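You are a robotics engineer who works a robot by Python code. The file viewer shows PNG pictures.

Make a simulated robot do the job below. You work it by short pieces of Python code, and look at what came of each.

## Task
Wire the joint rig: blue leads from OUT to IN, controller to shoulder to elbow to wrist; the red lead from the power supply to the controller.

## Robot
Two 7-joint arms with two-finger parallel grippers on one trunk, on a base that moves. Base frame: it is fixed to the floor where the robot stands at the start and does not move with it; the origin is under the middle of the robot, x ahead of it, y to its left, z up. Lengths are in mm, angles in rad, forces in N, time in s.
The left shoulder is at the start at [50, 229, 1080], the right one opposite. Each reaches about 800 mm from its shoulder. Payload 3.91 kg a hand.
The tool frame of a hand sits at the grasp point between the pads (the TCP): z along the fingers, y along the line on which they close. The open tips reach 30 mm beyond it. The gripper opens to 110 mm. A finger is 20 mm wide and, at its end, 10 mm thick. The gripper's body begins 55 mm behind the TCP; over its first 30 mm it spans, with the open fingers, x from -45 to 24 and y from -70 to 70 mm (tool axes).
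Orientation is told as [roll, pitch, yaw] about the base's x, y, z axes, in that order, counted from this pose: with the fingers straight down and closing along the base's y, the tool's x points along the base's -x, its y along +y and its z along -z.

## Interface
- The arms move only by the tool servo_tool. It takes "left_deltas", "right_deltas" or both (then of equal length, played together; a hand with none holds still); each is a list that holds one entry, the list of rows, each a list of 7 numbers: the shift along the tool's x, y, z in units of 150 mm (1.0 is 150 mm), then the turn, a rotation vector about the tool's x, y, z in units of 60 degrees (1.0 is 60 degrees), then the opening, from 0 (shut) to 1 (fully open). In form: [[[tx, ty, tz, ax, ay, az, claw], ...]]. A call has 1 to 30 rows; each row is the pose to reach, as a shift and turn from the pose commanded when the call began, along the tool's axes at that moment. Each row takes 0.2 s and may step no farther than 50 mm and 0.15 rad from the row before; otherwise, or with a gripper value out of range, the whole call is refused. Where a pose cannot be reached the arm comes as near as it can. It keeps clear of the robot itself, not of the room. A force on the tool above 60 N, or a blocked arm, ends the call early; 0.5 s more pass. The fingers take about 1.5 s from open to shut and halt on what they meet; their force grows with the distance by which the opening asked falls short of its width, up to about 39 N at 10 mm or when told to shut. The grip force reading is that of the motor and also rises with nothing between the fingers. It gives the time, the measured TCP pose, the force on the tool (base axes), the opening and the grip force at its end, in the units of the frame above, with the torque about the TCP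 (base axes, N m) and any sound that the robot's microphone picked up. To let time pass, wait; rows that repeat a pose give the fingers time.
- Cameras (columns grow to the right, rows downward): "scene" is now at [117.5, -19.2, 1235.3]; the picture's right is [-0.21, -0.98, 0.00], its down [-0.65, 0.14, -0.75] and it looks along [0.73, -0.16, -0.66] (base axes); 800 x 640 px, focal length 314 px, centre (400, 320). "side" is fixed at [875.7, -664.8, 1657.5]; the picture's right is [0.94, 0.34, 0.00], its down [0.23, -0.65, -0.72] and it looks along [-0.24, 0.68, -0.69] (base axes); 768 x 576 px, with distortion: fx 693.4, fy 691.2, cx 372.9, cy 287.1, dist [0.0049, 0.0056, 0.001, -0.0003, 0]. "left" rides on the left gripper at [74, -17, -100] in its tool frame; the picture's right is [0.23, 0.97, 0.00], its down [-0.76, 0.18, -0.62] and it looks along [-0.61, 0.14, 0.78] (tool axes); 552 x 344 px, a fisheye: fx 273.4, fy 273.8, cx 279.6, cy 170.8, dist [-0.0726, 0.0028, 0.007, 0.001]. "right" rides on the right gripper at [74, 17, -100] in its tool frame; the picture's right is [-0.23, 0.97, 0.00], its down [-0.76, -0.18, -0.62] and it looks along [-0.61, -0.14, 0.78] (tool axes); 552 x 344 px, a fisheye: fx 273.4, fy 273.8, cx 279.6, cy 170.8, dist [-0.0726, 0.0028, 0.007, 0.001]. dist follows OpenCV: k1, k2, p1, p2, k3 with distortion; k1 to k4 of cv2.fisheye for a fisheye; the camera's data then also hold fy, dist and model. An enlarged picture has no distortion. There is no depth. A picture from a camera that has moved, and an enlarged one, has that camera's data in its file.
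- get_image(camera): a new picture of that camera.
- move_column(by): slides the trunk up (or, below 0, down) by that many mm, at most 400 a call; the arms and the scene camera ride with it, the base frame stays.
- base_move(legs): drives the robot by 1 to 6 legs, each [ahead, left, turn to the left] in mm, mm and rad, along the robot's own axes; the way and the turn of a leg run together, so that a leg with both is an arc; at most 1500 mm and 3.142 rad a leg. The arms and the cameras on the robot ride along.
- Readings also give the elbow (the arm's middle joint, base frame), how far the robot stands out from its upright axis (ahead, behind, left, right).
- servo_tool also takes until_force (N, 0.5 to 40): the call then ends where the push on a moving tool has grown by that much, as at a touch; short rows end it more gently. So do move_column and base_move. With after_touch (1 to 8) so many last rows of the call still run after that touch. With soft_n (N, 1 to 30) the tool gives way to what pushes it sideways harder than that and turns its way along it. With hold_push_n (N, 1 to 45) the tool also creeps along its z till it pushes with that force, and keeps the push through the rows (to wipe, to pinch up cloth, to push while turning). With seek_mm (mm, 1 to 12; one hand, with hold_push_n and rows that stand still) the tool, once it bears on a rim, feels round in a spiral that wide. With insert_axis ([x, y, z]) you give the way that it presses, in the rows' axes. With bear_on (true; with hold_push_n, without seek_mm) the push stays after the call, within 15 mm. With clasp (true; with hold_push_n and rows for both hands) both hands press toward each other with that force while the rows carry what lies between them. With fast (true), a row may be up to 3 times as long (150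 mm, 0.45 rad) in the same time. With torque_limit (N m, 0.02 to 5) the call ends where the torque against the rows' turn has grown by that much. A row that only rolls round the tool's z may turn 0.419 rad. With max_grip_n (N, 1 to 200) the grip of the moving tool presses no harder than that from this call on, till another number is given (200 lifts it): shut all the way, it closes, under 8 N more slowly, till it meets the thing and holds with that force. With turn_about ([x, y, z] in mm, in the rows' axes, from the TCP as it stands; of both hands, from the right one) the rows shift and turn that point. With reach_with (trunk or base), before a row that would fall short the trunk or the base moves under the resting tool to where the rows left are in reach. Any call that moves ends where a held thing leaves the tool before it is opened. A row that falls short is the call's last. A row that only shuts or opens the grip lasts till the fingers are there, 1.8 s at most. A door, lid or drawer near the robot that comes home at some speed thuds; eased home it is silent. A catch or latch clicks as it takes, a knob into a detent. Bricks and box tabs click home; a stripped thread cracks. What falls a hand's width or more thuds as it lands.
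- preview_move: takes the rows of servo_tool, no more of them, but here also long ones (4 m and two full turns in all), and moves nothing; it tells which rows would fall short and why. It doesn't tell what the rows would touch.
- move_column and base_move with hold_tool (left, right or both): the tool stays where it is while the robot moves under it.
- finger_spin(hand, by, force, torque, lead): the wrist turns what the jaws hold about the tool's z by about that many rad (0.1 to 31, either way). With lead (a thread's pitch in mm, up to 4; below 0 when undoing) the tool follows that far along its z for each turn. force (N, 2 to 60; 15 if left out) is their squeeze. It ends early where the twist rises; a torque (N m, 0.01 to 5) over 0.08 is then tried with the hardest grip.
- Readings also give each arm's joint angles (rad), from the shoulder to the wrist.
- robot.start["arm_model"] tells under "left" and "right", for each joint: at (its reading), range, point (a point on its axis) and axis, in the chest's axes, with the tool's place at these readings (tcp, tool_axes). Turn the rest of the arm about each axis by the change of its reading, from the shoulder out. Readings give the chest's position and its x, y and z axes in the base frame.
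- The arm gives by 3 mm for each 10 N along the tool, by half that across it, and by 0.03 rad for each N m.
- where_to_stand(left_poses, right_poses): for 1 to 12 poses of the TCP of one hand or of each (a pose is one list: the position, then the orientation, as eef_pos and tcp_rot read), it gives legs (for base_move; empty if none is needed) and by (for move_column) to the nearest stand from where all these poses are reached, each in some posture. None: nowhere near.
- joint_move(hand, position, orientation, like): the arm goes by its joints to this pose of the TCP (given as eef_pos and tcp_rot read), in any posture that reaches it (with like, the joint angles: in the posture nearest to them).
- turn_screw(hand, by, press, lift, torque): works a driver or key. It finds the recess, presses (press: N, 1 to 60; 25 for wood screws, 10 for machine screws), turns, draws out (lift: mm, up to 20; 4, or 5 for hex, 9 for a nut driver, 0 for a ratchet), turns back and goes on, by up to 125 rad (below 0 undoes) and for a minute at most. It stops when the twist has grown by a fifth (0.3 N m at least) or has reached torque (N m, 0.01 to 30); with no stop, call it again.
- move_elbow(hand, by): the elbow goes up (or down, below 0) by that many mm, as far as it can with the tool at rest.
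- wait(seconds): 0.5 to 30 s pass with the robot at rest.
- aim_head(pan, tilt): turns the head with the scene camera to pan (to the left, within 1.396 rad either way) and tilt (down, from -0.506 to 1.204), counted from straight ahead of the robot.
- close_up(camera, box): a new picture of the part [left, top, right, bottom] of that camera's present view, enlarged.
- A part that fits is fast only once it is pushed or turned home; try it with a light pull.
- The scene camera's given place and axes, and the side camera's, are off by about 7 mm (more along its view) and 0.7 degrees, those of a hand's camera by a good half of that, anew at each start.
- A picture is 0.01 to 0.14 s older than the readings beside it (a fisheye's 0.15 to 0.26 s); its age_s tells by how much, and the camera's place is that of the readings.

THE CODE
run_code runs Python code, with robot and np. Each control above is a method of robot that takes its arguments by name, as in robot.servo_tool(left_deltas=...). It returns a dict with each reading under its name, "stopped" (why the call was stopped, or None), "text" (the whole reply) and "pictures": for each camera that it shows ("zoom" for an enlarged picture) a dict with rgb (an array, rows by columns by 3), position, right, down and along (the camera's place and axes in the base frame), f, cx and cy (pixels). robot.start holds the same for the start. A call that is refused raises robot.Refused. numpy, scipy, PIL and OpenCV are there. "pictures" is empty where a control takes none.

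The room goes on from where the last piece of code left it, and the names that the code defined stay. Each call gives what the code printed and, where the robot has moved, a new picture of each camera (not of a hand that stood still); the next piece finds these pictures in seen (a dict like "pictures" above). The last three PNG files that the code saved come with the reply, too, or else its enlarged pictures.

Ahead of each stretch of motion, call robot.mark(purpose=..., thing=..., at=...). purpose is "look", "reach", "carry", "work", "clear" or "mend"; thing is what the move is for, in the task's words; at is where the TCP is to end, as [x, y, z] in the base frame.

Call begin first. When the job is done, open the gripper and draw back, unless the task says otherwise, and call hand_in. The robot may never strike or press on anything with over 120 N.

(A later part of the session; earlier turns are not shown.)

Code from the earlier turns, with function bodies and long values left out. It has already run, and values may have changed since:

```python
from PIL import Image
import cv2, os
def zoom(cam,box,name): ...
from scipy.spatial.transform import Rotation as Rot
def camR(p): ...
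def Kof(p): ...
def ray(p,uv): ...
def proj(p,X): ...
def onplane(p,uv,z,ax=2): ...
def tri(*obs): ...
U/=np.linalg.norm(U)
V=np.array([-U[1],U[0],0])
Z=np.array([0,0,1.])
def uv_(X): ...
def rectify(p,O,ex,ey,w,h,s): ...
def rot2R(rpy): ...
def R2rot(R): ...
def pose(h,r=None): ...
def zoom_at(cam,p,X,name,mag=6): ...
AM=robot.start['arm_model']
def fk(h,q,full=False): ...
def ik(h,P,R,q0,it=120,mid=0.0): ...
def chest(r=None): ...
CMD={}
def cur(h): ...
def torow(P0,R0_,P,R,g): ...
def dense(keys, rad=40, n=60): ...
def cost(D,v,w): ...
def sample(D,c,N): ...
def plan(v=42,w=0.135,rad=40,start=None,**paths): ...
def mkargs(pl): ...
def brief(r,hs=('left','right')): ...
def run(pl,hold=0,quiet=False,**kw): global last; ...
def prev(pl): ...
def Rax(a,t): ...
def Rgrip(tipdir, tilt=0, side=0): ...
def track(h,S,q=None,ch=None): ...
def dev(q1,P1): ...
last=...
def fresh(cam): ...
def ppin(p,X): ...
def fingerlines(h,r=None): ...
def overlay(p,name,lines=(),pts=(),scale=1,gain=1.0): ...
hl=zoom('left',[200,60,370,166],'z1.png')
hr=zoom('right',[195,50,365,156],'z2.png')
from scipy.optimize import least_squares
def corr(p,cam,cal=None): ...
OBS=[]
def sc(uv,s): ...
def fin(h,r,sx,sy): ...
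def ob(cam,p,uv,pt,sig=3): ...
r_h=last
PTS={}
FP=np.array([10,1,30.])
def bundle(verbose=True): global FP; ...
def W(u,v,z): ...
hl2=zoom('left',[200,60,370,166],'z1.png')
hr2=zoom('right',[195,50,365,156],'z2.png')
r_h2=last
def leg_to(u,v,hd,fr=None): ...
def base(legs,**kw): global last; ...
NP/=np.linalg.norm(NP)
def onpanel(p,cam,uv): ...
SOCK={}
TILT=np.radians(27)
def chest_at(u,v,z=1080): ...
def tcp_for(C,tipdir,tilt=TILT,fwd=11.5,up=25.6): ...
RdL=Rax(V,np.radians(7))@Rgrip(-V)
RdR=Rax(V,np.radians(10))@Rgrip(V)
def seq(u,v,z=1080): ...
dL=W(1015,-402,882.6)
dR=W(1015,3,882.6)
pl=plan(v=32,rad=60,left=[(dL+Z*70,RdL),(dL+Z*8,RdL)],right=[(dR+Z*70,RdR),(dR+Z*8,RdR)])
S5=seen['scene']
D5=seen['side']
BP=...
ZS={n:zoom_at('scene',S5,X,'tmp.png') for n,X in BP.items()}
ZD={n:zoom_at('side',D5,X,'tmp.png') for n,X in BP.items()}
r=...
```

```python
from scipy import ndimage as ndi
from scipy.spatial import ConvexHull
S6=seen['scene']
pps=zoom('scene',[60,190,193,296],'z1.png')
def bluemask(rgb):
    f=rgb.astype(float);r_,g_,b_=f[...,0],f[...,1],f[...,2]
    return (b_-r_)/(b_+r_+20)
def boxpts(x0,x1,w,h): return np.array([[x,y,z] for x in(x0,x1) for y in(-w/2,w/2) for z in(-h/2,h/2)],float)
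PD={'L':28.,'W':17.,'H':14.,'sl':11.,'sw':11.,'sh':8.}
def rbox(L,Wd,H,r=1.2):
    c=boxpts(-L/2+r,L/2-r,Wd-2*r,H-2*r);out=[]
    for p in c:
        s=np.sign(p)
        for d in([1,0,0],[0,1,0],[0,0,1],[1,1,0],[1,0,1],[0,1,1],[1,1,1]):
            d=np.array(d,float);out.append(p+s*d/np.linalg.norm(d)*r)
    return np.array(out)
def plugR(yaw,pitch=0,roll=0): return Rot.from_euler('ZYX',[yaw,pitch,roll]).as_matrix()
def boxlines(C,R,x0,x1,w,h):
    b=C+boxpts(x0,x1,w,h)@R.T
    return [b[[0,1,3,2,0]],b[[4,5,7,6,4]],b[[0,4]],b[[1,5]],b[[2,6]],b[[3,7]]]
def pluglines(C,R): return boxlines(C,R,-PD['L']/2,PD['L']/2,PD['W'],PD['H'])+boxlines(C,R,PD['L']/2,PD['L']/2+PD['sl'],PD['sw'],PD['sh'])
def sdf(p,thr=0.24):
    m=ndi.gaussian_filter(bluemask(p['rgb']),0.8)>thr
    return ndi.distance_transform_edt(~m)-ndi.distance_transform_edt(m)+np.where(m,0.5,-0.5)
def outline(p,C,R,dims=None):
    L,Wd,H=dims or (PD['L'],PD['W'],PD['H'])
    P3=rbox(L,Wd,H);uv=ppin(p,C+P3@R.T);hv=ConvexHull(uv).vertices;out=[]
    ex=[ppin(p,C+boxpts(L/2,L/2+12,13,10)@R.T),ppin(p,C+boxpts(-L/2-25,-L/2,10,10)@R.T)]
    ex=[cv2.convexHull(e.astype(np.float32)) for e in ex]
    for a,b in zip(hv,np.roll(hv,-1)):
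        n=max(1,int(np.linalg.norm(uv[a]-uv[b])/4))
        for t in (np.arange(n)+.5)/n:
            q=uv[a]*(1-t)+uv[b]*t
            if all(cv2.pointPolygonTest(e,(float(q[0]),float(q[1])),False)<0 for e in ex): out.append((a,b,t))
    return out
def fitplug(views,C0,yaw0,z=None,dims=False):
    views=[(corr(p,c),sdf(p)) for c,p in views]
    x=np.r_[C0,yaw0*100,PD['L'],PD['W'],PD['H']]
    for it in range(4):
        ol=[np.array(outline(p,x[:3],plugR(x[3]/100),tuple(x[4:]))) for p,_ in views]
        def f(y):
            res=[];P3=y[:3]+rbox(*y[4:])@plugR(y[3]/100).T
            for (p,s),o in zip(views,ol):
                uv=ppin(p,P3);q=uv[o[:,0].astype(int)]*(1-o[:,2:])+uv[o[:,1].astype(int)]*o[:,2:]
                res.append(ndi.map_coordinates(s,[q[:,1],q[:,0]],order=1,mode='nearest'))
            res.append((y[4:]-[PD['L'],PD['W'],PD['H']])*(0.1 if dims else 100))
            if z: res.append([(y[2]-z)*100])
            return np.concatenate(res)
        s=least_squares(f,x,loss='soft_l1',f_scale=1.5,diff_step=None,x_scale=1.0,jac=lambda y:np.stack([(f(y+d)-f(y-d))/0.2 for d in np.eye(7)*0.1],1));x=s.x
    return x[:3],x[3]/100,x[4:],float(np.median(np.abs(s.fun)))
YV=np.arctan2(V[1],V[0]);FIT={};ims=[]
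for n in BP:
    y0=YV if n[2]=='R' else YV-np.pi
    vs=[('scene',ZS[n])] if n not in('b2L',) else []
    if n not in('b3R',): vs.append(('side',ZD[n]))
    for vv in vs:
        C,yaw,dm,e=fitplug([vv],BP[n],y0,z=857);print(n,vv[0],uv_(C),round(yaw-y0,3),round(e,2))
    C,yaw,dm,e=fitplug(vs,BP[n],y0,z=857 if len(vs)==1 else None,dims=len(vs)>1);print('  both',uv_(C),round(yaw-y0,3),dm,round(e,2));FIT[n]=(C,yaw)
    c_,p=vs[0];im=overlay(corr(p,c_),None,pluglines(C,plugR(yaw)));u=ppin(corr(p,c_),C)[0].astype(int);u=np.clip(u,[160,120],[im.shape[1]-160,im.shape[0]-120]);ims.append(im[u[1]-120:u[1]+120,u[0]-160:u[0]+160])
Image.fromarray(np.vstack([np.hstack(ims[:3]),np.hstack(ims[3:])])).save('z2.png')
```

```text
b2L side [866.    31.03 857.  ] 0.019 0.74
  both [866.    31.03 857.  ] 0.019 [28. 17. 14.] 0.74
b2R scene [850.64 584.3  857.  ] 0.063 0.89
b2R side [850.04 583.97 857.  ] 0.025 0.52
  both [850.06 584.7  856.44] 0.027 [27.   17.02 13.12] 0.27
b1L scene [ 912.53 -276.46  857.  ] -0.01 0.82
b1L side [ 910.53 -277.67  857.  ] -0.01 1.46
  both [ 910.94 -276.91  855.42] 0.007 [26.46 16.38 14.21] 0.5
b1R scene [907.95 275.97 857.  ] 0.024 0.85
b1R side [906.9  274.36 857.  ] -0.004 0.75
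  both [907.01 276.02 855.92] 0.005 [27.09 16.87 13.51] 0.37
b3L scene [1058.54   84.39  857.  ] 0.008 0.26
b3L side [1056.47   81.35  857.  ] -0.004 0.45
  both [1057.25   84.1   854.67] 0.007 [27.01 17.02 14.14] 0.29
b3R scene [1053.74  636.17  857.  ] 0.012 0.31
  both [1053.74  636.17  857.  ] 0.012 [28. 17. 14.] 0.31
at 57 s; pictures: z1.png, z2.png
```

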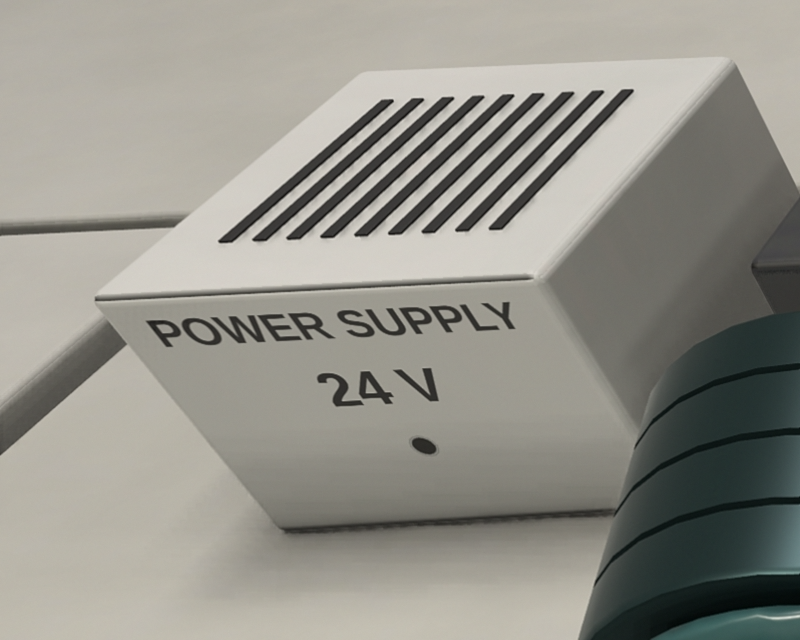

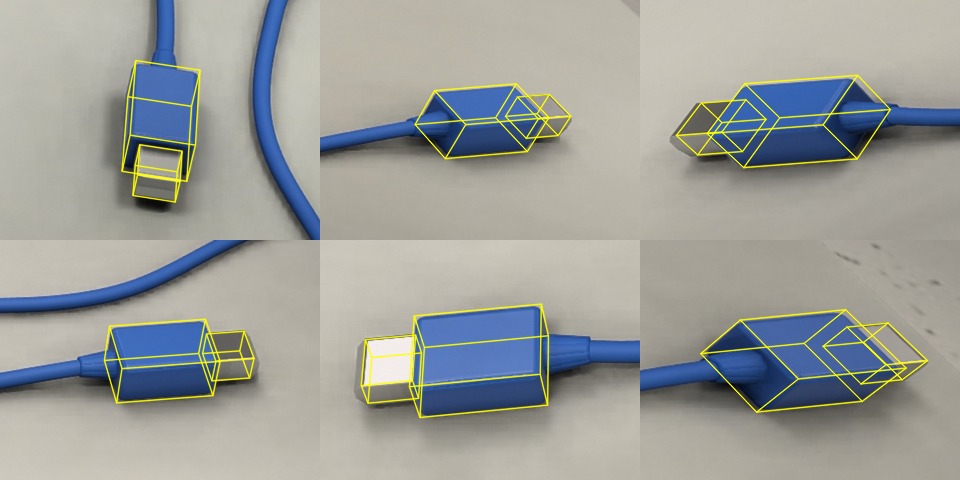

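```python
PD.update(L=27.,sl=13.,sw=11.5)
SOCK['PS_24']=onpanel(pps,'scene',(424,446));print(uv_(SOCK['PS_24']))
VP=np.array([-NP[1],NP[0],0])
FWD=12.0;UP=25.6
def grasp_pose(C,tipdir): return tcp_for(np.array([C[0],C[1],856.6]),tipdir,TILT,FWD,UP)
PL,RL=cur('left');PR,RR=cur('right')
robot.mark(purpose='clear',thing='red lead',at=list(map(float,PL+Z*60)))
r=run({'left':[(PL,RL,0.23)],'right':[(PR,RR,0.23)]},quiet=True)
gL,RgL=grasp_pose(FIT['b2L'][0],-VP);gR,RgR=grasp_pose(FIT['b2R'][0],VP)
robot.mark(purpose='reach',thing='blue lead, controller to shoulder',at=list(map(float,gL)))
pl=plan(v=40,rad=50,left=[(PL+Z*75,RL,0.24),(gL+Z*85,RgL,0.26),(gL+Z*38,RgL,0.26)],right=[(PR+Z*75,RR,0.24),(gR+Z*85,RgR,0.26),(gR+Z*38,RgR,0.26)])
print([round(np.linalg.norm(a[0]-b[0])) for a,b in zip(pl['left'],pl['right'])]);p_=prev(pl)
if 'every row' in p_['text']: r=run(pl)
```

```text
[ 704.99 -330.16  880.25]
[407, 410, 422, 430, 437, 444, 451, 458, 466, 473, 480, 487, 494, 502, 509, 516, 526, 530, 530]
every row is in reach
t 62.3 stopped: None | chest [1361.8, 300.7, 1081.1]
  left [852.8, 147.6, 918.4] [0.005, -0.476, -1.445] F [-0.2, 0.7, 0.2] T [-0.01, -0.02, 0.02] w 27.9 gf 0.0 q [1.817, 0.108, -1.951, 1.213, -1.45, 1.749, -0.543] elb [1039.1, 17.5, 1145.9]
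  right [775.4, 670.6, 919.1] [0.0, -0.472, 1.697] F [0.6, -0.3, 0.1] T [0.01, 0.03, -0.03] w 28.0 gf 0.1 q [1.955, 0.838, -2.169, 1.358, -1.681, 1.536, -1.112] elb [1048.2, 713.4, 1151.1]
  > left joints allow a turn about the tool's z of: [2.443, -3.491]
  > right joints allow a turn about the tool's z of: [4.014, -1.745]
at 62 s; pictures: scene, right, left, side
```

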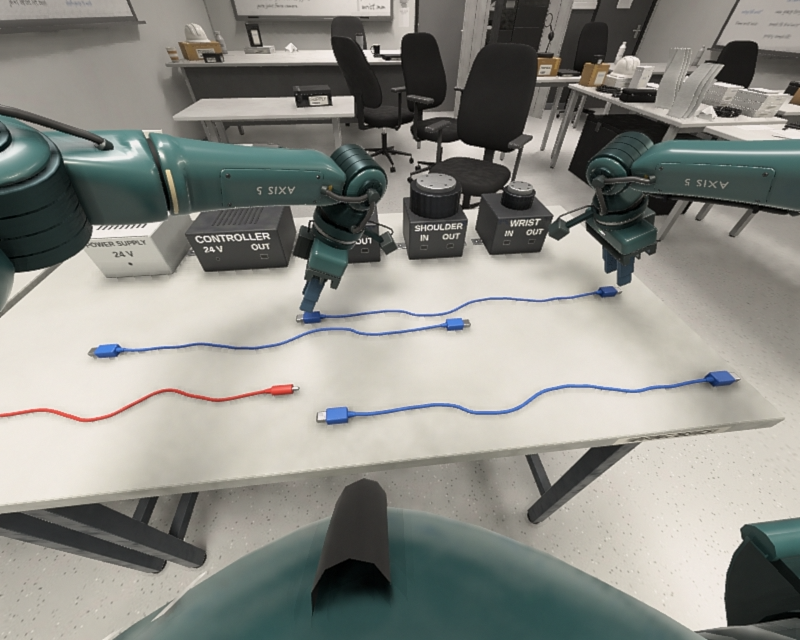

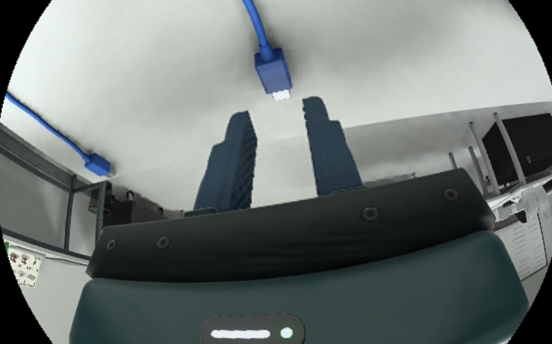

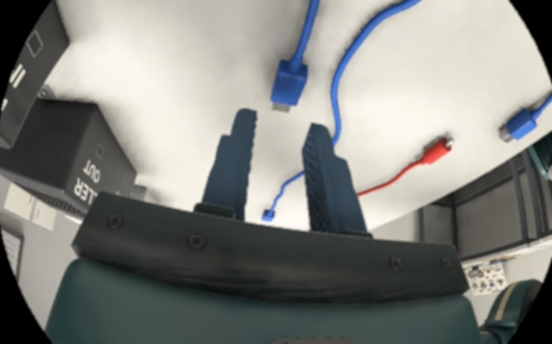

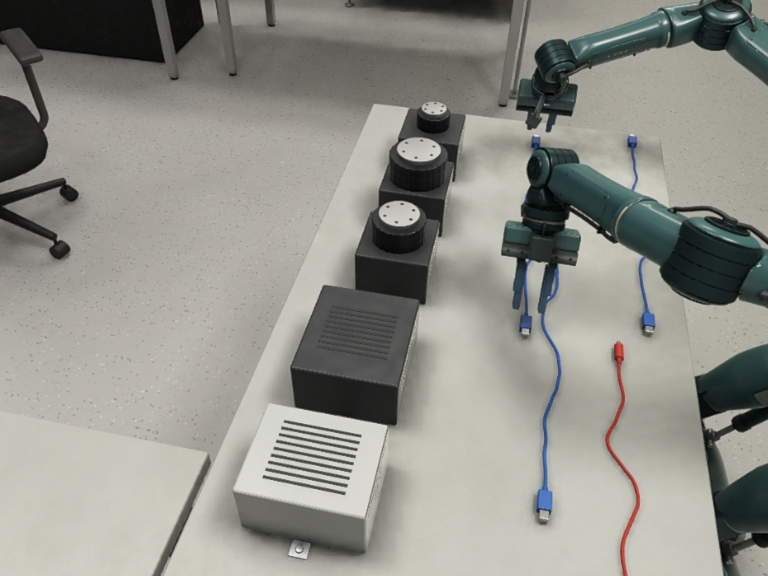

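```python
def zq(cam,box): return robot.close_up(camera=cam,box=[int(b) for b in box])['pictures']['zoom']
def hz(h,X,half=55):
    c=proj(fresh(h),X)[0];c=np.clip(c,[half,half],[552-half,344-half]);return zq(h,[c[0]-half,c[1]-half,c[0]+half,c[1]+half])
def prefit(nL,nR):
    ims=[];out={}
    for h,n in(('left',nL),('right',nR)):
        C0,y0=FIT[n];p=hz(h,C0+(pose(h)[0]-C0)*0.12,60)
        C,yaw,dm,e=fitplug([(h,p)],C0,y0,z=856.6);C2,yaw2,_,e2=fitplug([(h,p)],C0,y0)
        print(n,'prior',uv_(C0),'hand',uv_(C),round((yaw-YV+np.pi/2)%np.pi-np.pi/2,3),round(e,2),'free',uv_(C2),round(e2,2))
        out[h]=(C,yaw,p);ims.append(overlay(corr(p,h),None,pluglines(C,plugR(yaw))+fingerlines(h)))
    Image.fromarray(np.hstack(ims)).save('z1.png');return out
pf=prefit('b2L','b2R')
print([uv_(onplane(corr(seen['left'],'left'),q,851.7)) for q in[(335,85),(335,100),(338,125)]])
```

```text
b2L prior [866.    31.03 857.  ] hand [868.05  29.14 856.6 ] 0.026 0.77 free [868.12  28.8  856.26] 0.71
b2R prior [850.06 584.7  856.44] hand [849.35 583.78 856.6 ] 0.025 0.84 free [849.59 585.19 854.81] 0.65
[array([896.99,  33.18, 851.7 ]), array([902.53,  18.98, 851.7 ]), array([915.89,  -8.14, 851.7 ])]
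at 62 s; pictures: z1.png
```

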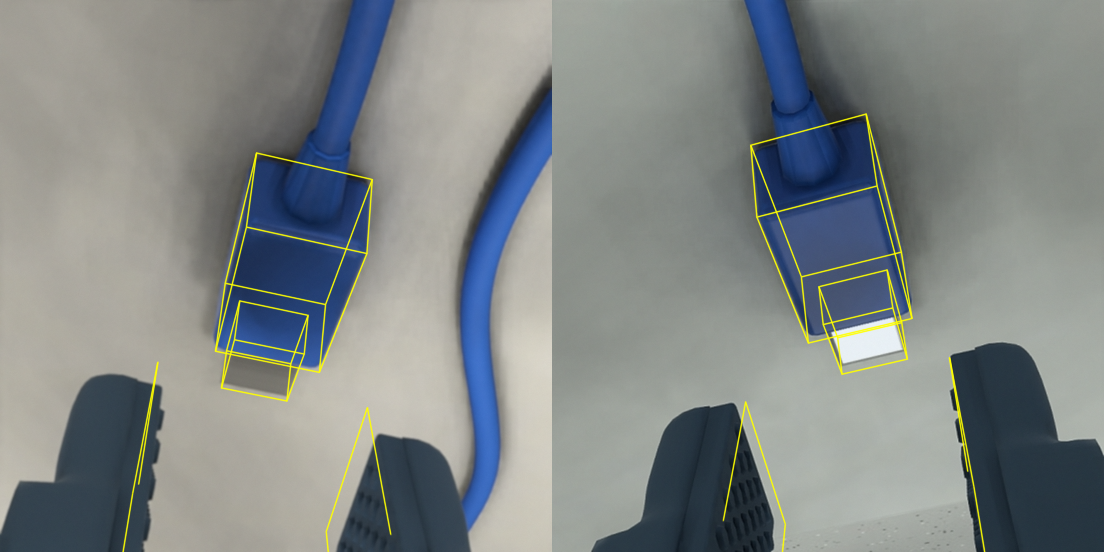

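```python
g=robot.get_image(camera='left');print(g.keys());print(g['text'])
def mount(h,r,p):
    P,R=pose(h,r);return R.T@(p['position']-P),R.T@camR(p)
for h in('left','right'):
    print(mount(h,robot.start,robot.start['pictures'][h]))
MT={h:mount(h,robot.start,robot.start['pictures'][h]) for h in('left','right')}
def toolpose(h,p=None):
    p=p or fresh(h);R=camR(p)@MT[h][1].T;return p['position']-R@MT[h][0],R
for h in('left','right'):
    P,R=toolpose(h);print(h,'now',P,R2rot(R).round(4).tolist(),'last',last[h+'_eef_pos'],'cmd',CMD[h][0],R2rot(CMD[h][1]).round(4).tolist())
```

```text
dict_keys(['stopped', 'text', 'taken', 'pictures'])
taken
(array([ 73.68, -16.77, -99.65]), array([[ 0.23, -0.76, -0.61],
       [ 0.97,  0.18,  0.14],
       [ 0.  , -0.62,  0.78]]))
(array([ 73.58,  17.87, -99.81]), array([[-0.23, -0.76, -0.61],
       [ 0.97, -0.18, -0.14],
       [-0.  , -0.63,  0.78]]))
left now [853.69 146.32 917.51] [0.0047, -0.4773, -1.4429] last [852.8, 147.6, 918.4] cmd [854.65 145.76 920.2 ] [-0.0, -0.4712, -1.4449]
right now [776.64 669.58 920.05] [-0.0011, -0.4681, 1.6985] last [775.4, 670.6, 919.1] cmd [775.96 669.79 920.2 ] [-0.0, -0.4712, 1.6967]
at 62 s; pictures: none, as the robot has not moved
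```

```python
Mi=np.diag([1,-1,1.]);Mc=np.diag([-1,1,1.])
Rl=MT['left'][1];Rr=Mi@MT['right'][1]@Mc;print(Rot.from_matrix(Rl.T@Rr).as_rotvec()*1000)
Rm=Rl@Rot.from_rotvec(Rot.from_matrix(Rl.T@Rr).as_rotvec()/2).as_matrix()
MT={'left':(np.array([73.65,-17.2,-99.75]),Rm),'right':(np.array([73.65,17.2,-99.75]),Mi@Rm@Mc)}
def cur(h): return CMD[h] if h in CMD else toolpose(h)
def sync(*hs):
    for h in hs or('left','right'): CMD[h]=toolpose(h)
def fingerlines(h,r=None):
    P,R=toolpose(h);w=last[h+'_grip_width']/2+FP[1];L=[]
    for s in(1,-1):
        pts=np.array([[FP[0],s*w,0],[FP[0],s*w,FP[2]],[-FP[0],s*w,FP[2]],[-FP[0],s*w,0]]);L.append(P+pts@R.T)
    return L
def toolpose_z(h,p,ref):  # pose for a zoom picture whose axes equal the camera's
    return toolpose(h,p)
print('zoom axes same as camera?',pf['left'][2]['along'],fresh('left')['along'],hl['along'],hl['position'],r_h['left_eef_pos'])
```

```text
[-6.32  0.97 -2.33]
zoom axes same as camera? [ 0.26 -0.87 -0.42] [ 0.26 -0.87 -0.42] [-0.12  0.6  -0.79] [ 493.4   61.2 1026.8] [477.7, 137.0, 925.5]
at 62 s; pictures: none, as the robot has not moved
```

```python
for h in('left','right'):
    for r_ in(robot.start,r_h,r_h2,last):
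        if h in r_['pictures']:
            t,R=mount(h,r_,r_['pictures'][h]);print(h,t,Rot.from_matrix(R@MT[h][1].T).as_rotvec()*1000)
```

```text
left [ 73.68 -16.77 -99.65] [0.38 3.16 1.21]
right [ 73.58  17.87 -99.81] [ 0.38 -3.16  1.21]
at 62 s; pictures: none, as the robot has not moved
```

```python
print(last['pictures'].keys(),r_h['pictures'].keys())
for h in('left','right'):
    p=robot.start['pictures'][h];R=np.array(AM[h]['tool_axes']).T
    print(h,(R.T@camR(p)).round(4).tolist())
    print(h,'vs seen',mount(h,last,seen[h])[0],Rot.from_matrix(mount(h,last,seen[h])[1]@MT[h][1].T).as_rotvec()*1000)
print(mount('left',r_h2,hl2)[0],Rot.from_matrix(mount('left',r_h2,hl2)[1]@MT['left'][1].T).as_rotvec()*1000)
print(mount('right',r_h2,hr2)[0],Rot.from_matrix(mount('right',r_h2,hr2)[1]@MT['right'][1].T).as_rotvec()*1000)
print(mount('left',r_h,hl)[0],Rot.from_matrix(mount('left',r_h,hl)[1]@MT['left'][1].T).as_rotvec()*1000)
print(mount('right',r_h,hr)[0],Rot.from_matrix(mount('right',r_h,hr)[1]@MT['right'][1].T).as_rotvec()*1000)
a=np.array([0,0,0])-np.array([74,-17,-100.]);print(a/np.linalg.norm(a),MT['left'][1].round(4).tolist())
```

```text
dict_keys([]) dict_keys([])
left [[0.225, -0.7625, -0.6066], [0.9744, 0.176, 0.1402], [-0.0001, -0.6226, 0.7826]]
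left vs seen [ 72.96 -16.27 -98.11] [-0.3   1.83 -0.69]
right [[-0.226, -0.7603, -0.609], [0.9741, -0.1766, -0.141], [-0.0004, -0.6251, 0.7805]]
right vs seen [  73.83   16.72 -101.46] [ 0.83  0.7  -0.11]
[  73.21  -16.72 -100.2 ] [1.34 2.47 0.55]
[  72.9    16.78 -100.08] [-1.88  0.82 -1.88]
[  76.74  -18.54 -100.11] [-1.84  2.96 -2.96]
[  73.29   17.09 -100.89] [-1.26 -2.67  1.61]
[-0.59  0.14  0.8 ] [[0.2265, -0.7613, -0.6076], [0.974, 0.1775, 0.1407], [0.0007, -0.6236, 0.7817]]
at 62 s; pictures: none, as the robot has not moved
```

```python
def finz(h,p,w,sx,sy): P,R=toolpose(h,p);return ('fin',P,R,sx,sy,w/2)
for i,o in enumerate(OBS):
    if not isinstance(o[3],str):
        n=o[3]
        if o[0] in('left','right'): OBS[i]=(o[0],o[1],o[2],finz(o[0],o[1],27.3,n[3],n[4]),2)
        elif n[5]<20:
            h='left' if n[1][1]>0 else 'right';OBS[i]=(o[0],o[1],o[2],finz(h,hl if h=='left' else hr,27.3,n[3],n[4]),3)
pl_,pr_=pf['left'][2],pf['right'][2]
ob('left',pl_,(160,385),finz('left',pl_,28,1,-1),3);ob('left',pl_,(378,434),finz('left',pl_,28,1,1),3)
ob('right',pr_,(735-552,403),finz('right',pr_,28,1,-1),3);ob('right',pr_,(950-552,356),finz('right',pr_,28,1,1),3)
ob('left',hl2,(198,286),finz('left',hl2,25.4,1,-1),2);ob('left',hl2,(346,320),finz('left',hl2,25.4,1,1),2);ob('left',hl2,(232,451),'Ltip',2);ob('left',hl2,(293,240),'Lboot',2)
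ob('right',hr2,(190,317),finz('right',hr2,25.3,1,-1),2);ob('right',hr2,(336,284),finz('right',hr2,25.3,1,1),2);ob('right',hr2,(289,462),'Rtip',2);ob('right',hr2,(234,252),'Rboot',2)
for n in('b2R','b1L','b1R','b3L'):
    for c_,p in(('scene',ZS[n]),('side',ZD[n])):
        C,yaw,dm,e=fitplug([(c_,p)],FIT[n][0],FIT[n][1],z=856.6);ob(c_,p,ppin(corr(p,c_),C)[0],'P'+n,2)
for h,n in(('left','b2L'),('right','b2R')):
    ob(h,pf[h][2],ppin(corr(pf[h][2],h),pf[h][0])[0],'P'+n,3)
C,yaw,dm,e=fitplug([('side',ZD['b2L'])],*FIT['b2L'],z=856.6);ob('side',ZD['b2L'],ppin(corr(ZD['b2L'],'side'),C)[0],'Pb2L',2)
bundle()
for n,X in PTS.items():
    if n[0] in'PLR' or n in('c3','c4','w1','cb','wb'): print(n,uv_(X))
pf=prefit('b2L','b2R')
```

```text
{'scene': array([ 1.02, -5.76, -4.71, -0.45,  3.97,  0.56]), 'side': array([ 0.94, -5.03, -3.6 , -2.51,  6.1 , -7.93]), 'left': array([-0.9 , -1.33,  3.06, -4.47,  2.77, -1.07]), 'right': array([ 0.24,  5.23,  3.13, -2.51, -0.83, -0.91])} [ 9.33  0.75 29.93] rms 0.6632345381791251
  res 4 left Ltip [5.01 9.49]
  res 5 left Lboot [ 6.19 10.54]
  res 16 scene fin [-9.08 -0.83]
  res 88 left Lboot [-2.28 -3.32]
Lboot [504.38  53.81 856.66]
Ltip [504.79  99.54 856.17]
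Rboot [ 502.88 -310.35  857.73]
Rtip [ 502.72 -356.14  856.21]
c3 [ 702.28 -200.82  937.2 ]
c4 [701.26 -34.52 937.75]
cb [ 703.99 -201.    851.64]
w1 [698.09 405.01 937.33]
wb [699.75 403.18 852.13]
Pb1L [ 911.31 -276.18  856.68]
Pb1R [907.02 276.45 856.31]
Pb2L [866.51  32.84 856.83]
Pb2R [849.66 585.43 856.41]
Pb3L [1057.68   84.78  856.21]
b2L prior [866.    31.03 857.  ] hand [866.78  32.15 856.6 ] 0.035 1.4 free [867.43  28.95 853.15] 0.67
b2R prior [850.06 584.7  856.44] hand [849.61 585.31 856.6 ] 0.028 0.74 free [849.66 585.62 856.25] 0.68
at 62 s; pictures: z1.png
```

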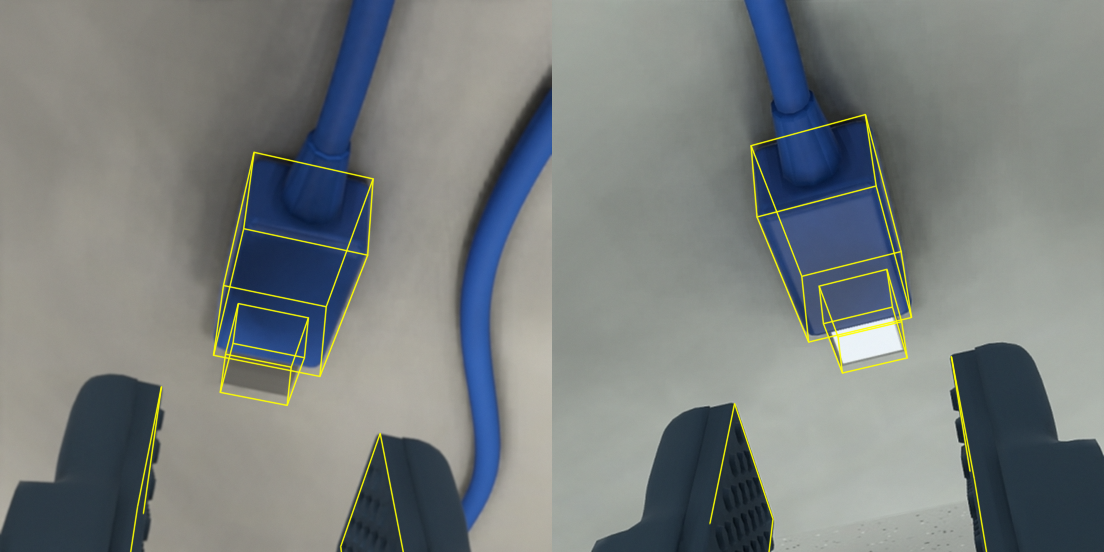

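```python
sync()
gL,RgL=grasp_pose(W(866.7,32,0),-VP);gR,RgR=grasp_pose(W(849.6,585.3,0),VP)
robot.mark(purpose='reach',thing='blue lead, controller to shoulder',at=list(map(float,gL)))
r=run(plan(v=8,left=[(gL,RgL)],right=[(gR,RgR)]),until_force=5)
def report(**tg):
    for h,(P,R) in tg.items():
        p,Rt=toolpose(h);print(h,'at',uv_(p),'err',uv_(p-P),'rot err',uv_(Rot.from_matrix(Rt@R.T).as_rotvec()*1000))
```

```text
t 64.5 stopped: None | chest [1361.8, 300.8, 1081.1]
  left [854.9, 147.2, 883.3] [-0.008, -0.473, -1.439] F [-0.3, 0.1, -1.8] T [0.03, 0.02, 0.01] w 27.9 gf 0.0 q [1.763, 0.106, -1.977, 1.225, -1.487, 1.693, -0.508] elb [1036.0, 16.5, 1133.5]
  right [776.0, 670.6, 881.9] [0.0, -0.472, 1.697] F [0.4, -0.3, -0.1] T [0.02, 0.04, 0.0] w 28.0 gf 0.0 q [1.878, 0.831, -2.176, 1.347, -1.707, 1.468, -1.079] elb [1044.7, 712.1, 1136.4]
  > left joints allow a turn about the tool's z of: [2.443, -3.491]
  > right joints allow a turn about the tool's z of: [4.014, -1.92]
at 64 s; pictures: scene, right, left, side
```

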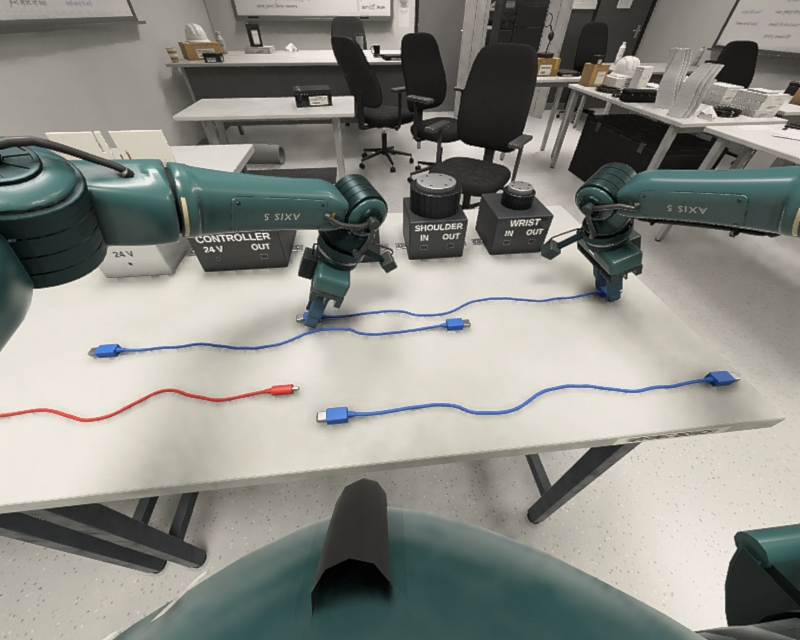

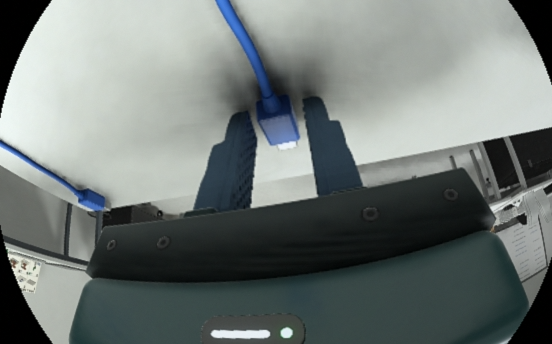

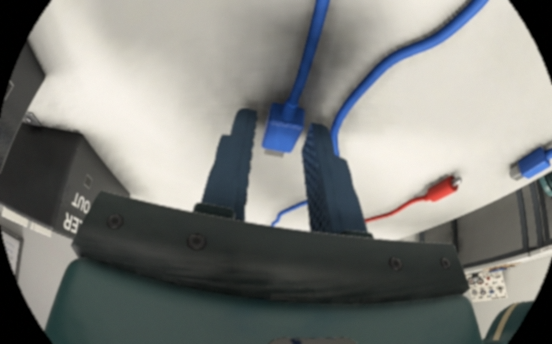

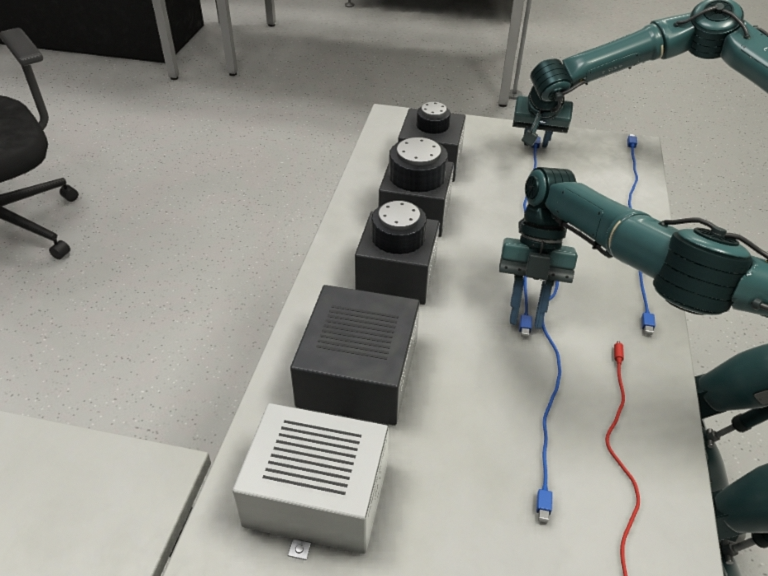

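```python
report(left=(gL,RgL),right=(gR,RgR))
def pregrip(CL,CR):
    out={}
    for h,C0,y0 in(('left',CL,YV-np.pi+0.007),('right',CR,YV+0.007)):
        p=zq(h,[226,75,336,185]);C,yaw,dm,e=fitplug([(h,p)],C0,y0,z=856.6);P,R=toolpose(h,p);print(h,uv_(C),yaw-y0,e,'in tool',R.T@(C-P));out[h]=(C,p)
    return out
pg=pregrip(W(866.7,32,856.6),W(849.6,585.3,856.6))
r=run({'left':[(*cur('left'),0.0)],'right':[(*cur('right'),0.0)]},max_grip_n=200,hold=1)
report(left=(gL,RgL),right=(gR,RgR))
GZ={};ims=[];INH={}
for h,d in(('left',-VP),('right',VP)):
    p=zq(h,[226,75,336,185]);GZ[h]=p;P,R=toolpose(h,p)
    t=R.T@(pg[h][0]-P);t[1]=0;Rp=plugR(np.arctan2(-R[1,0],-R[0,0]));INH[h]=(t,R.T@Rp);print(h,t)
    ims.append(overlay(corr(p,h),None,pluglines(P+R@t,Rp),gain=1.3))
Image.fromarray(np.hstack(ims)).save('z1.png')
ds=zoom_at('side',D5,W(866,25,865),'z2.png');overlay(corr(ds,'side'),'z2.png',pluglines(toolpose('left')[0]+toolpose('left')[1]@INH['left'][0],toolpose('left')[1]@INH['left'][1]))
ss=zoom_at('scene',fresh('scene'),W(866,25,865),'z3.png');overlay(corr(ss,'scene'),'z3.png',pluglines(toolpose('left')[0]+toolpose('left')[1]@INH['left'][0],toolpose('left')[1]@INH['left'][1]))
```

```text
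left at [865.96  43.74 883.68] err [-0.66 -0.26  1.48] rot err [-0.31  6.06  3.23]
right at [849.04 572.26 880.73] err [-0.64 -1.04 -1.47] rot err [ 0.43 -1.2  -1.03]
left [866.49  32.03 856.6 ] 0.025018754928798792 1.626314382773196 in tool [ 1.86  0.57 29.45]
right [849.13 583.18 856.59] 0.00738692009612274 1.4626679600598584 in tool [ 1.24 -0.12 26.46]
t 65.2 stopped: None | chest [1361.8, 300.8, 1081.1]
  left [854.9, 147.2, 883.4] [-0.008, -0.473, -1.439] F [-0.2, 0.5, 1.5] T [-0.01, 0.0, -0.03] w 16.7 gf 39.1 q [1.763, 0.106, -1.977, 1.225, -1.487, 1.693, -0.508] elb [1036.0, 16.5, 1133.5]
  right [776.0, 670.7, 881.9] [0.0, -0.472, 1.697] F [-0.3, 0.5, 0.0] T [-0.01, 0.03, -0.02] w 16.9 gf 38.5 q [1.878, 0.831, -2.176, 1.347, -1.707, 1.468, -1.079] elb [1044.7, 712.1, 1136.4]
  > left joints allow a turn about the tool's z of: [2.443, -3.491]
  > right joints allow a turn about the tool's z of: [4.014, -1.92]
left at [865.94  43.73 883.7 ] err [-0.68 -0.27  1.5 ] rot err [-0.46  6.21  3.16]
right at [849.04 572.25 880.72] err [-0.64 -1.05 -1.48] rot err [ 0.34 -1.17 -1.03]
left [ 1.88  0.   29.46]
right [ 1.22  0.   26.45]
at 65 s; pictures: scene, right, left, side, z1.png, z2.png, z3.png
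```

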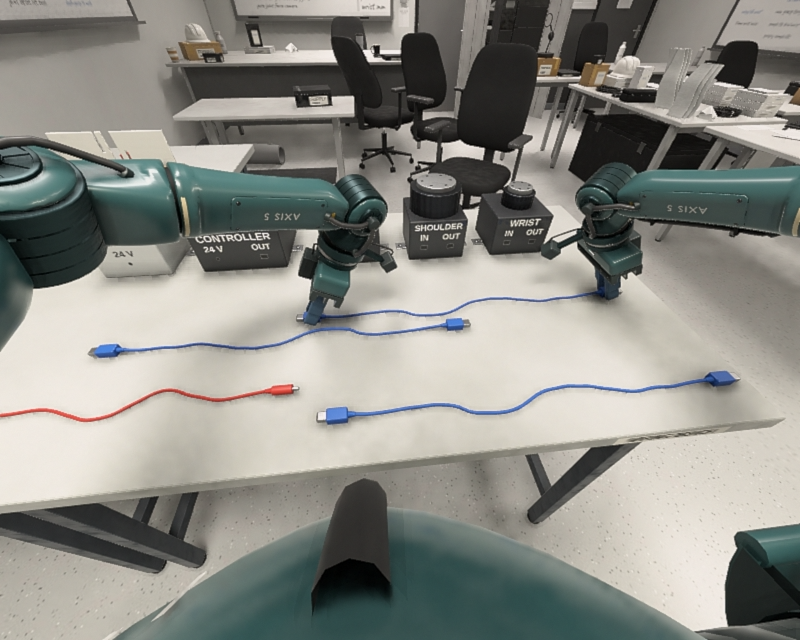

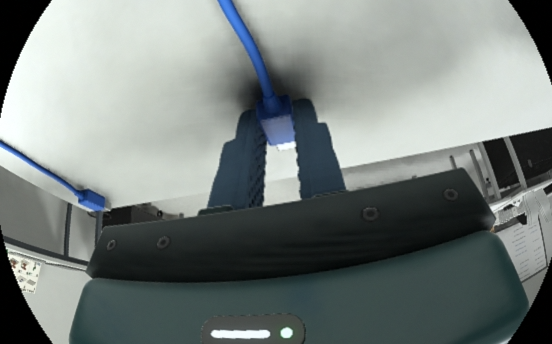

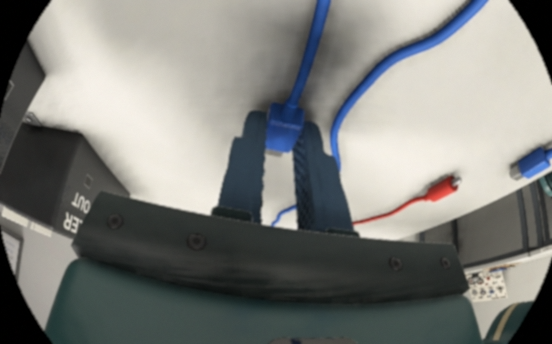

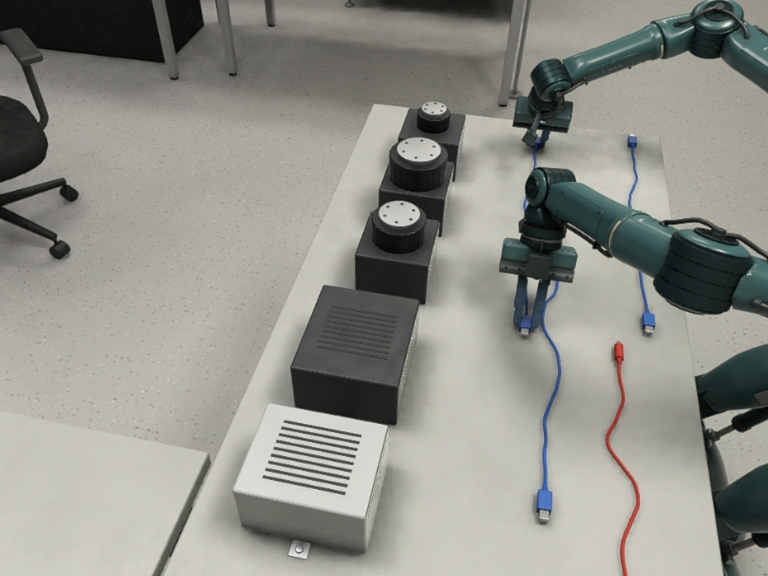

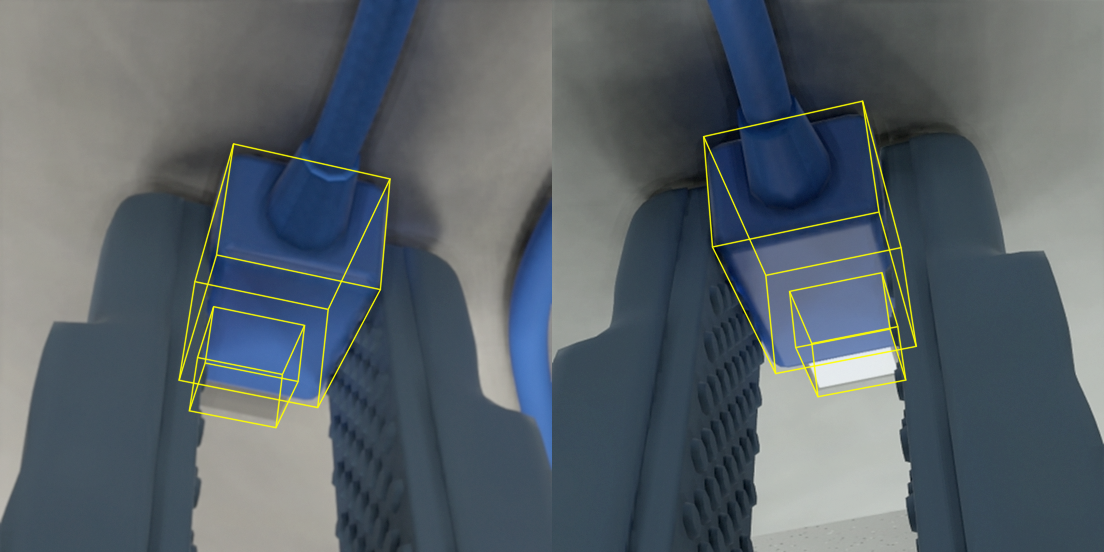

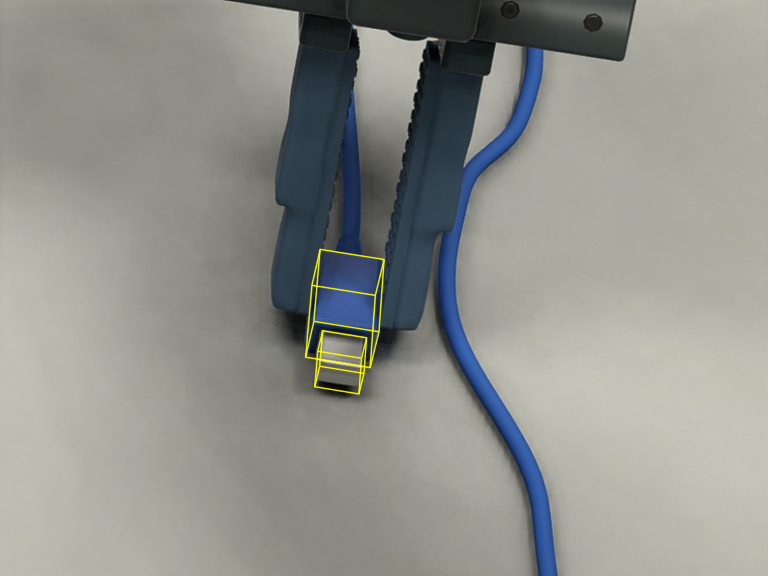

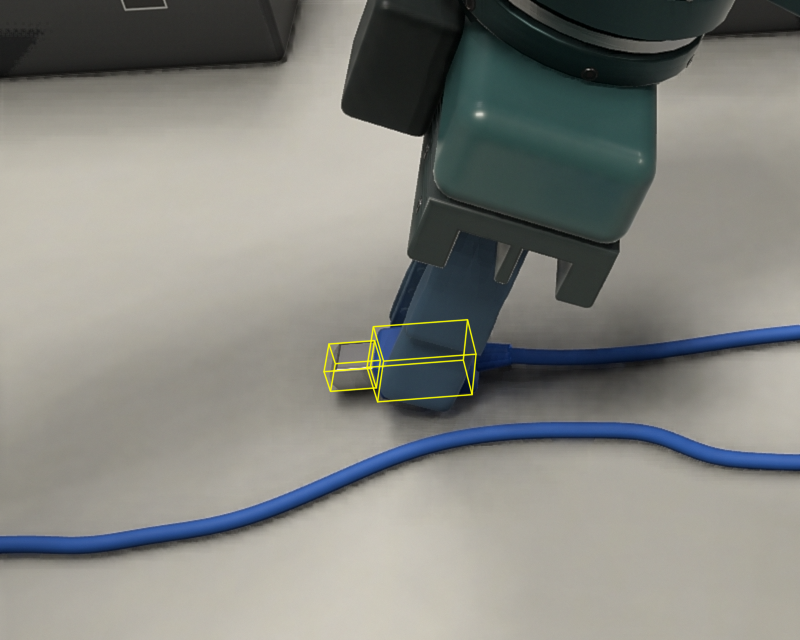

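```python
INH['right']=(np.array([0.9,0,27.8]),INH['right'][1])
for h in INH: INH[h]=(INH[h][0],Rgrip([1,0,0],TILT).T)
RPL=plugR(np.arctan2(-NP[1],-NP[0]));TIP=26.5
def tool_at(h,T,Rp=None):
    Rp=RPL if Rp is None else Rp;t,Ri=INH[h];R=Rp@Ri.T;return T-Rp[:,0]*TIP-R@t,R
def tip_of(h,PR=None):
    P,R=PR or toolpose(h);t,Ri=INH[h];return P+R@t+(R@Ri)[:,0]*TIP
def carry(sL,sR,lift=105,back=0,gap=22):
    keys={}
    for h,s,sh in(('left',sL,4),('right',sR,-4)):
        P0,R0_=cur(h);P1,R1=tool_at(h,SOCK[s]+NP*gap+VP*sh)
        Rm_=R0_@Rot.from_rotvec(Rot.from_matrix(R0_.T@R1).as_rotvec()*0.08).as_matrix()
        d=(P1-P0)@VP
        keys[h]=[(P0+Z*lift*0.8+NP*back+VP*d*0.08+VP*(5 if h=='left' else -5),Rm_),(P1+NP*30+Z*(lift-35),R1),(P1,R1)]
    pl=plan(v=30,w=0.12,rad=45,**keys)
    print([round(np.linalg.norm(a[0]-b[0])) for a,b in zip(pl['left'],pl['right'])]);return pl,prev(pl)
pl,p_=carry('C_OUT','S_IN')
robot.mark(purpose='carry',thing='blue lead, controller OUT to shoulder IN',at=list(map(float,pl['left'][-1][0])))
if 'every row' in p_['text']: r=run(pl)
```

```text
[525, 516, 507, 491, 475, 459, 443, 428, 412, 397, 381, 366, 350, 335, 321, 320, 320, 320]
every row is in reach
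t 69.3 stopped: None | chest [1361.9, 300.6, 1080.1]
  left [765.4, 22.8, 910.6] [0.0, -0.48, -3.016] F [0.1, 0.7, -0.1] T [0.0, -0.01, 0.06] w 16.7 gf 39.7 q [1.798, 0.616, -1.934, 1.429, -1.728, 1.045, -2.243] elb [1102.1, -123.3, 1135.7]
  right [726.2, 338.8, 905.3] [0.003, -0.475, -3.018] F [-0.5, -0.1, 0.5] T [-0.03, -0.01, 0.01] w 16.9 gf 38.9 q [1.792, 0.393, -1.946, 1.351, -1.716, 1.061, -2.105] elb [985.3, 588.2, 1137.0]
  > left joints allow a turn about the tool's z of: [0.698, -5.236]
  > right joints allow a turn about the tool's z of: [5.236, -0.873]
at 69 s; pictures: scene, right, left, side
```

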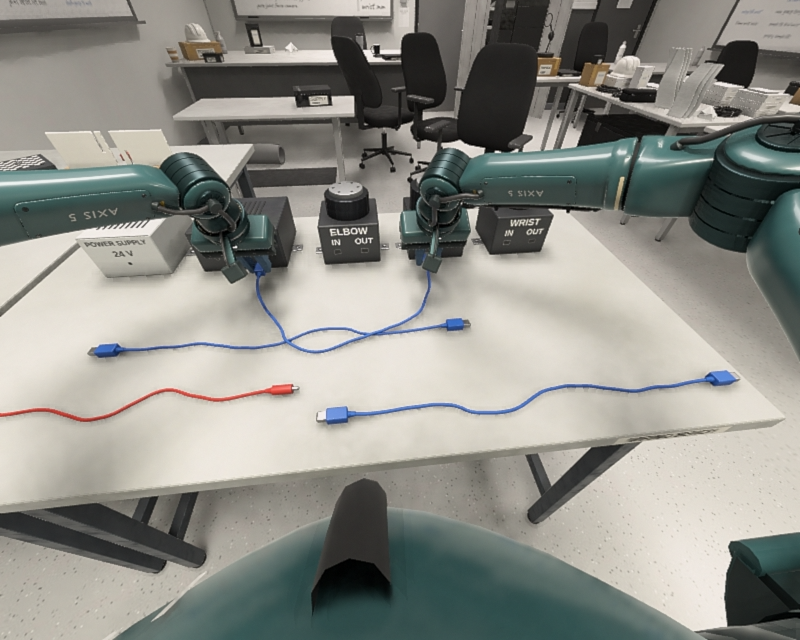

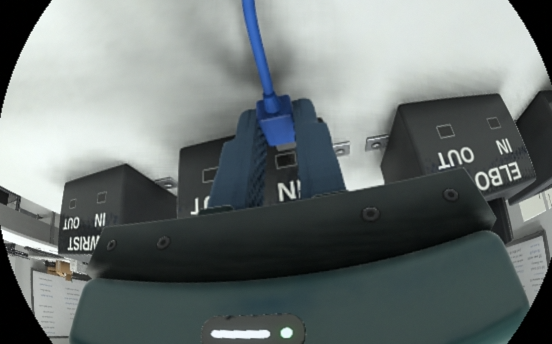

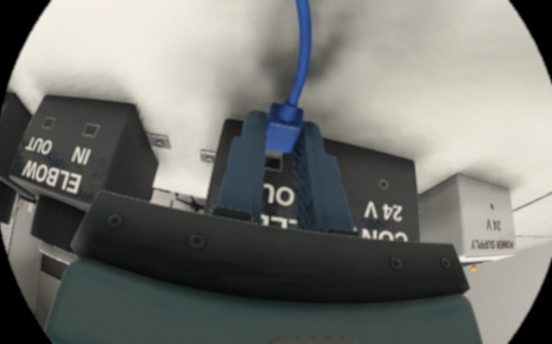

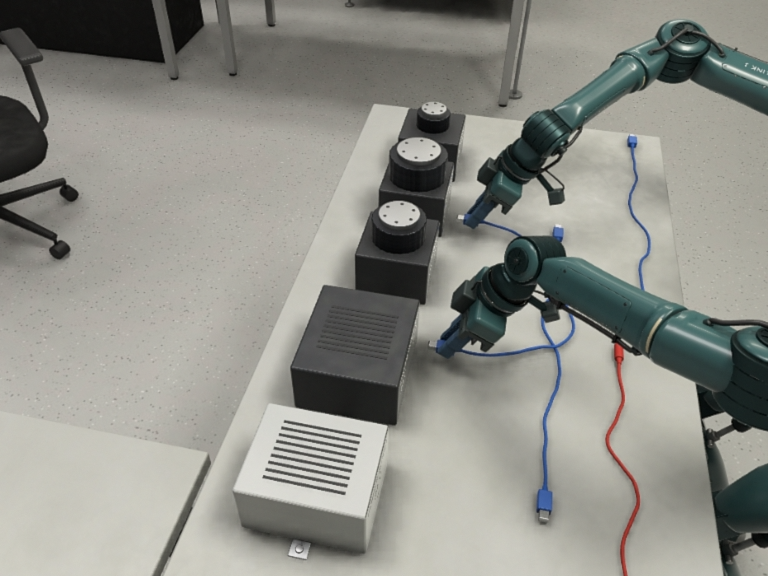

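```python
def socklines(S,w=14.1,h=10.4): return [np.array([S+VP*a*w/2+Z*b*h/2 for a,b in[(-1,-1),(1,-1),(1,1),(-1,1),(-1,-1)]])]
def held(h,PR=None):
    P,R=PR or toolpose(h);t,Ri=INH[h];return P+R@t,R@Ri
def alignview(sL,sR):
    out={}
    for h,s,nm in(('left',sL,'z1.png'),('right',sR,'z2.png')):
        p=zq(h,[236,108,328,200]);out[h]=p;PR=toolpose(h,p)
        print(h,'tip-socket (n,v,z)',uv_(tip_of(h,PR)-SOCK[s]),'rot',uv_(Rot.from_matrix(held(h,PR)[1]@RPL.T).as_rotvec()*1000),'pred socket px',ppin(corr(p,h),SOCK[s])[0])
        a=overlay(corr(p,h),None,gain=1.8);b=overlay(corr(p,h),None,pluglines(*held(h,PR))+socklines(SOCK[s]),gain=1.8)
        Image.fromarray(np.hstack([a,b])).save(nm)
    ims=[]
    for h,s in(('left',sL),('right',sR)):
        c=proj(D5,SOCK[s]+NP*35)[0];p=zq('side',[c[0]-48,c[1]-36,c[0]+48,c[1]+36]);out['side'+h]=p
        ims.append(overlay(corr(p,'side'),None,pluglines(*held(h))+socklines(SOCK[s]),gain=1.4)[100:476])
    Image.fromarray(np.vstack(ims)).save('z3.png');return out
av=alignview('C_OUT','S_IN')
```

```text
left tip-socket (n,v,z) [20.47  3.84  1.94] rot [0.96 7.61 2.1 ] pred socket px [221.4  334.89]
right tip-socket (n,v,z) [21.37 -4.25 -0.82] rot [-2.96  2.39 -0.97] pred socket px [303.94 323.29]
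at 69 s; pictures: z1.png, z2.png, z3.png
```

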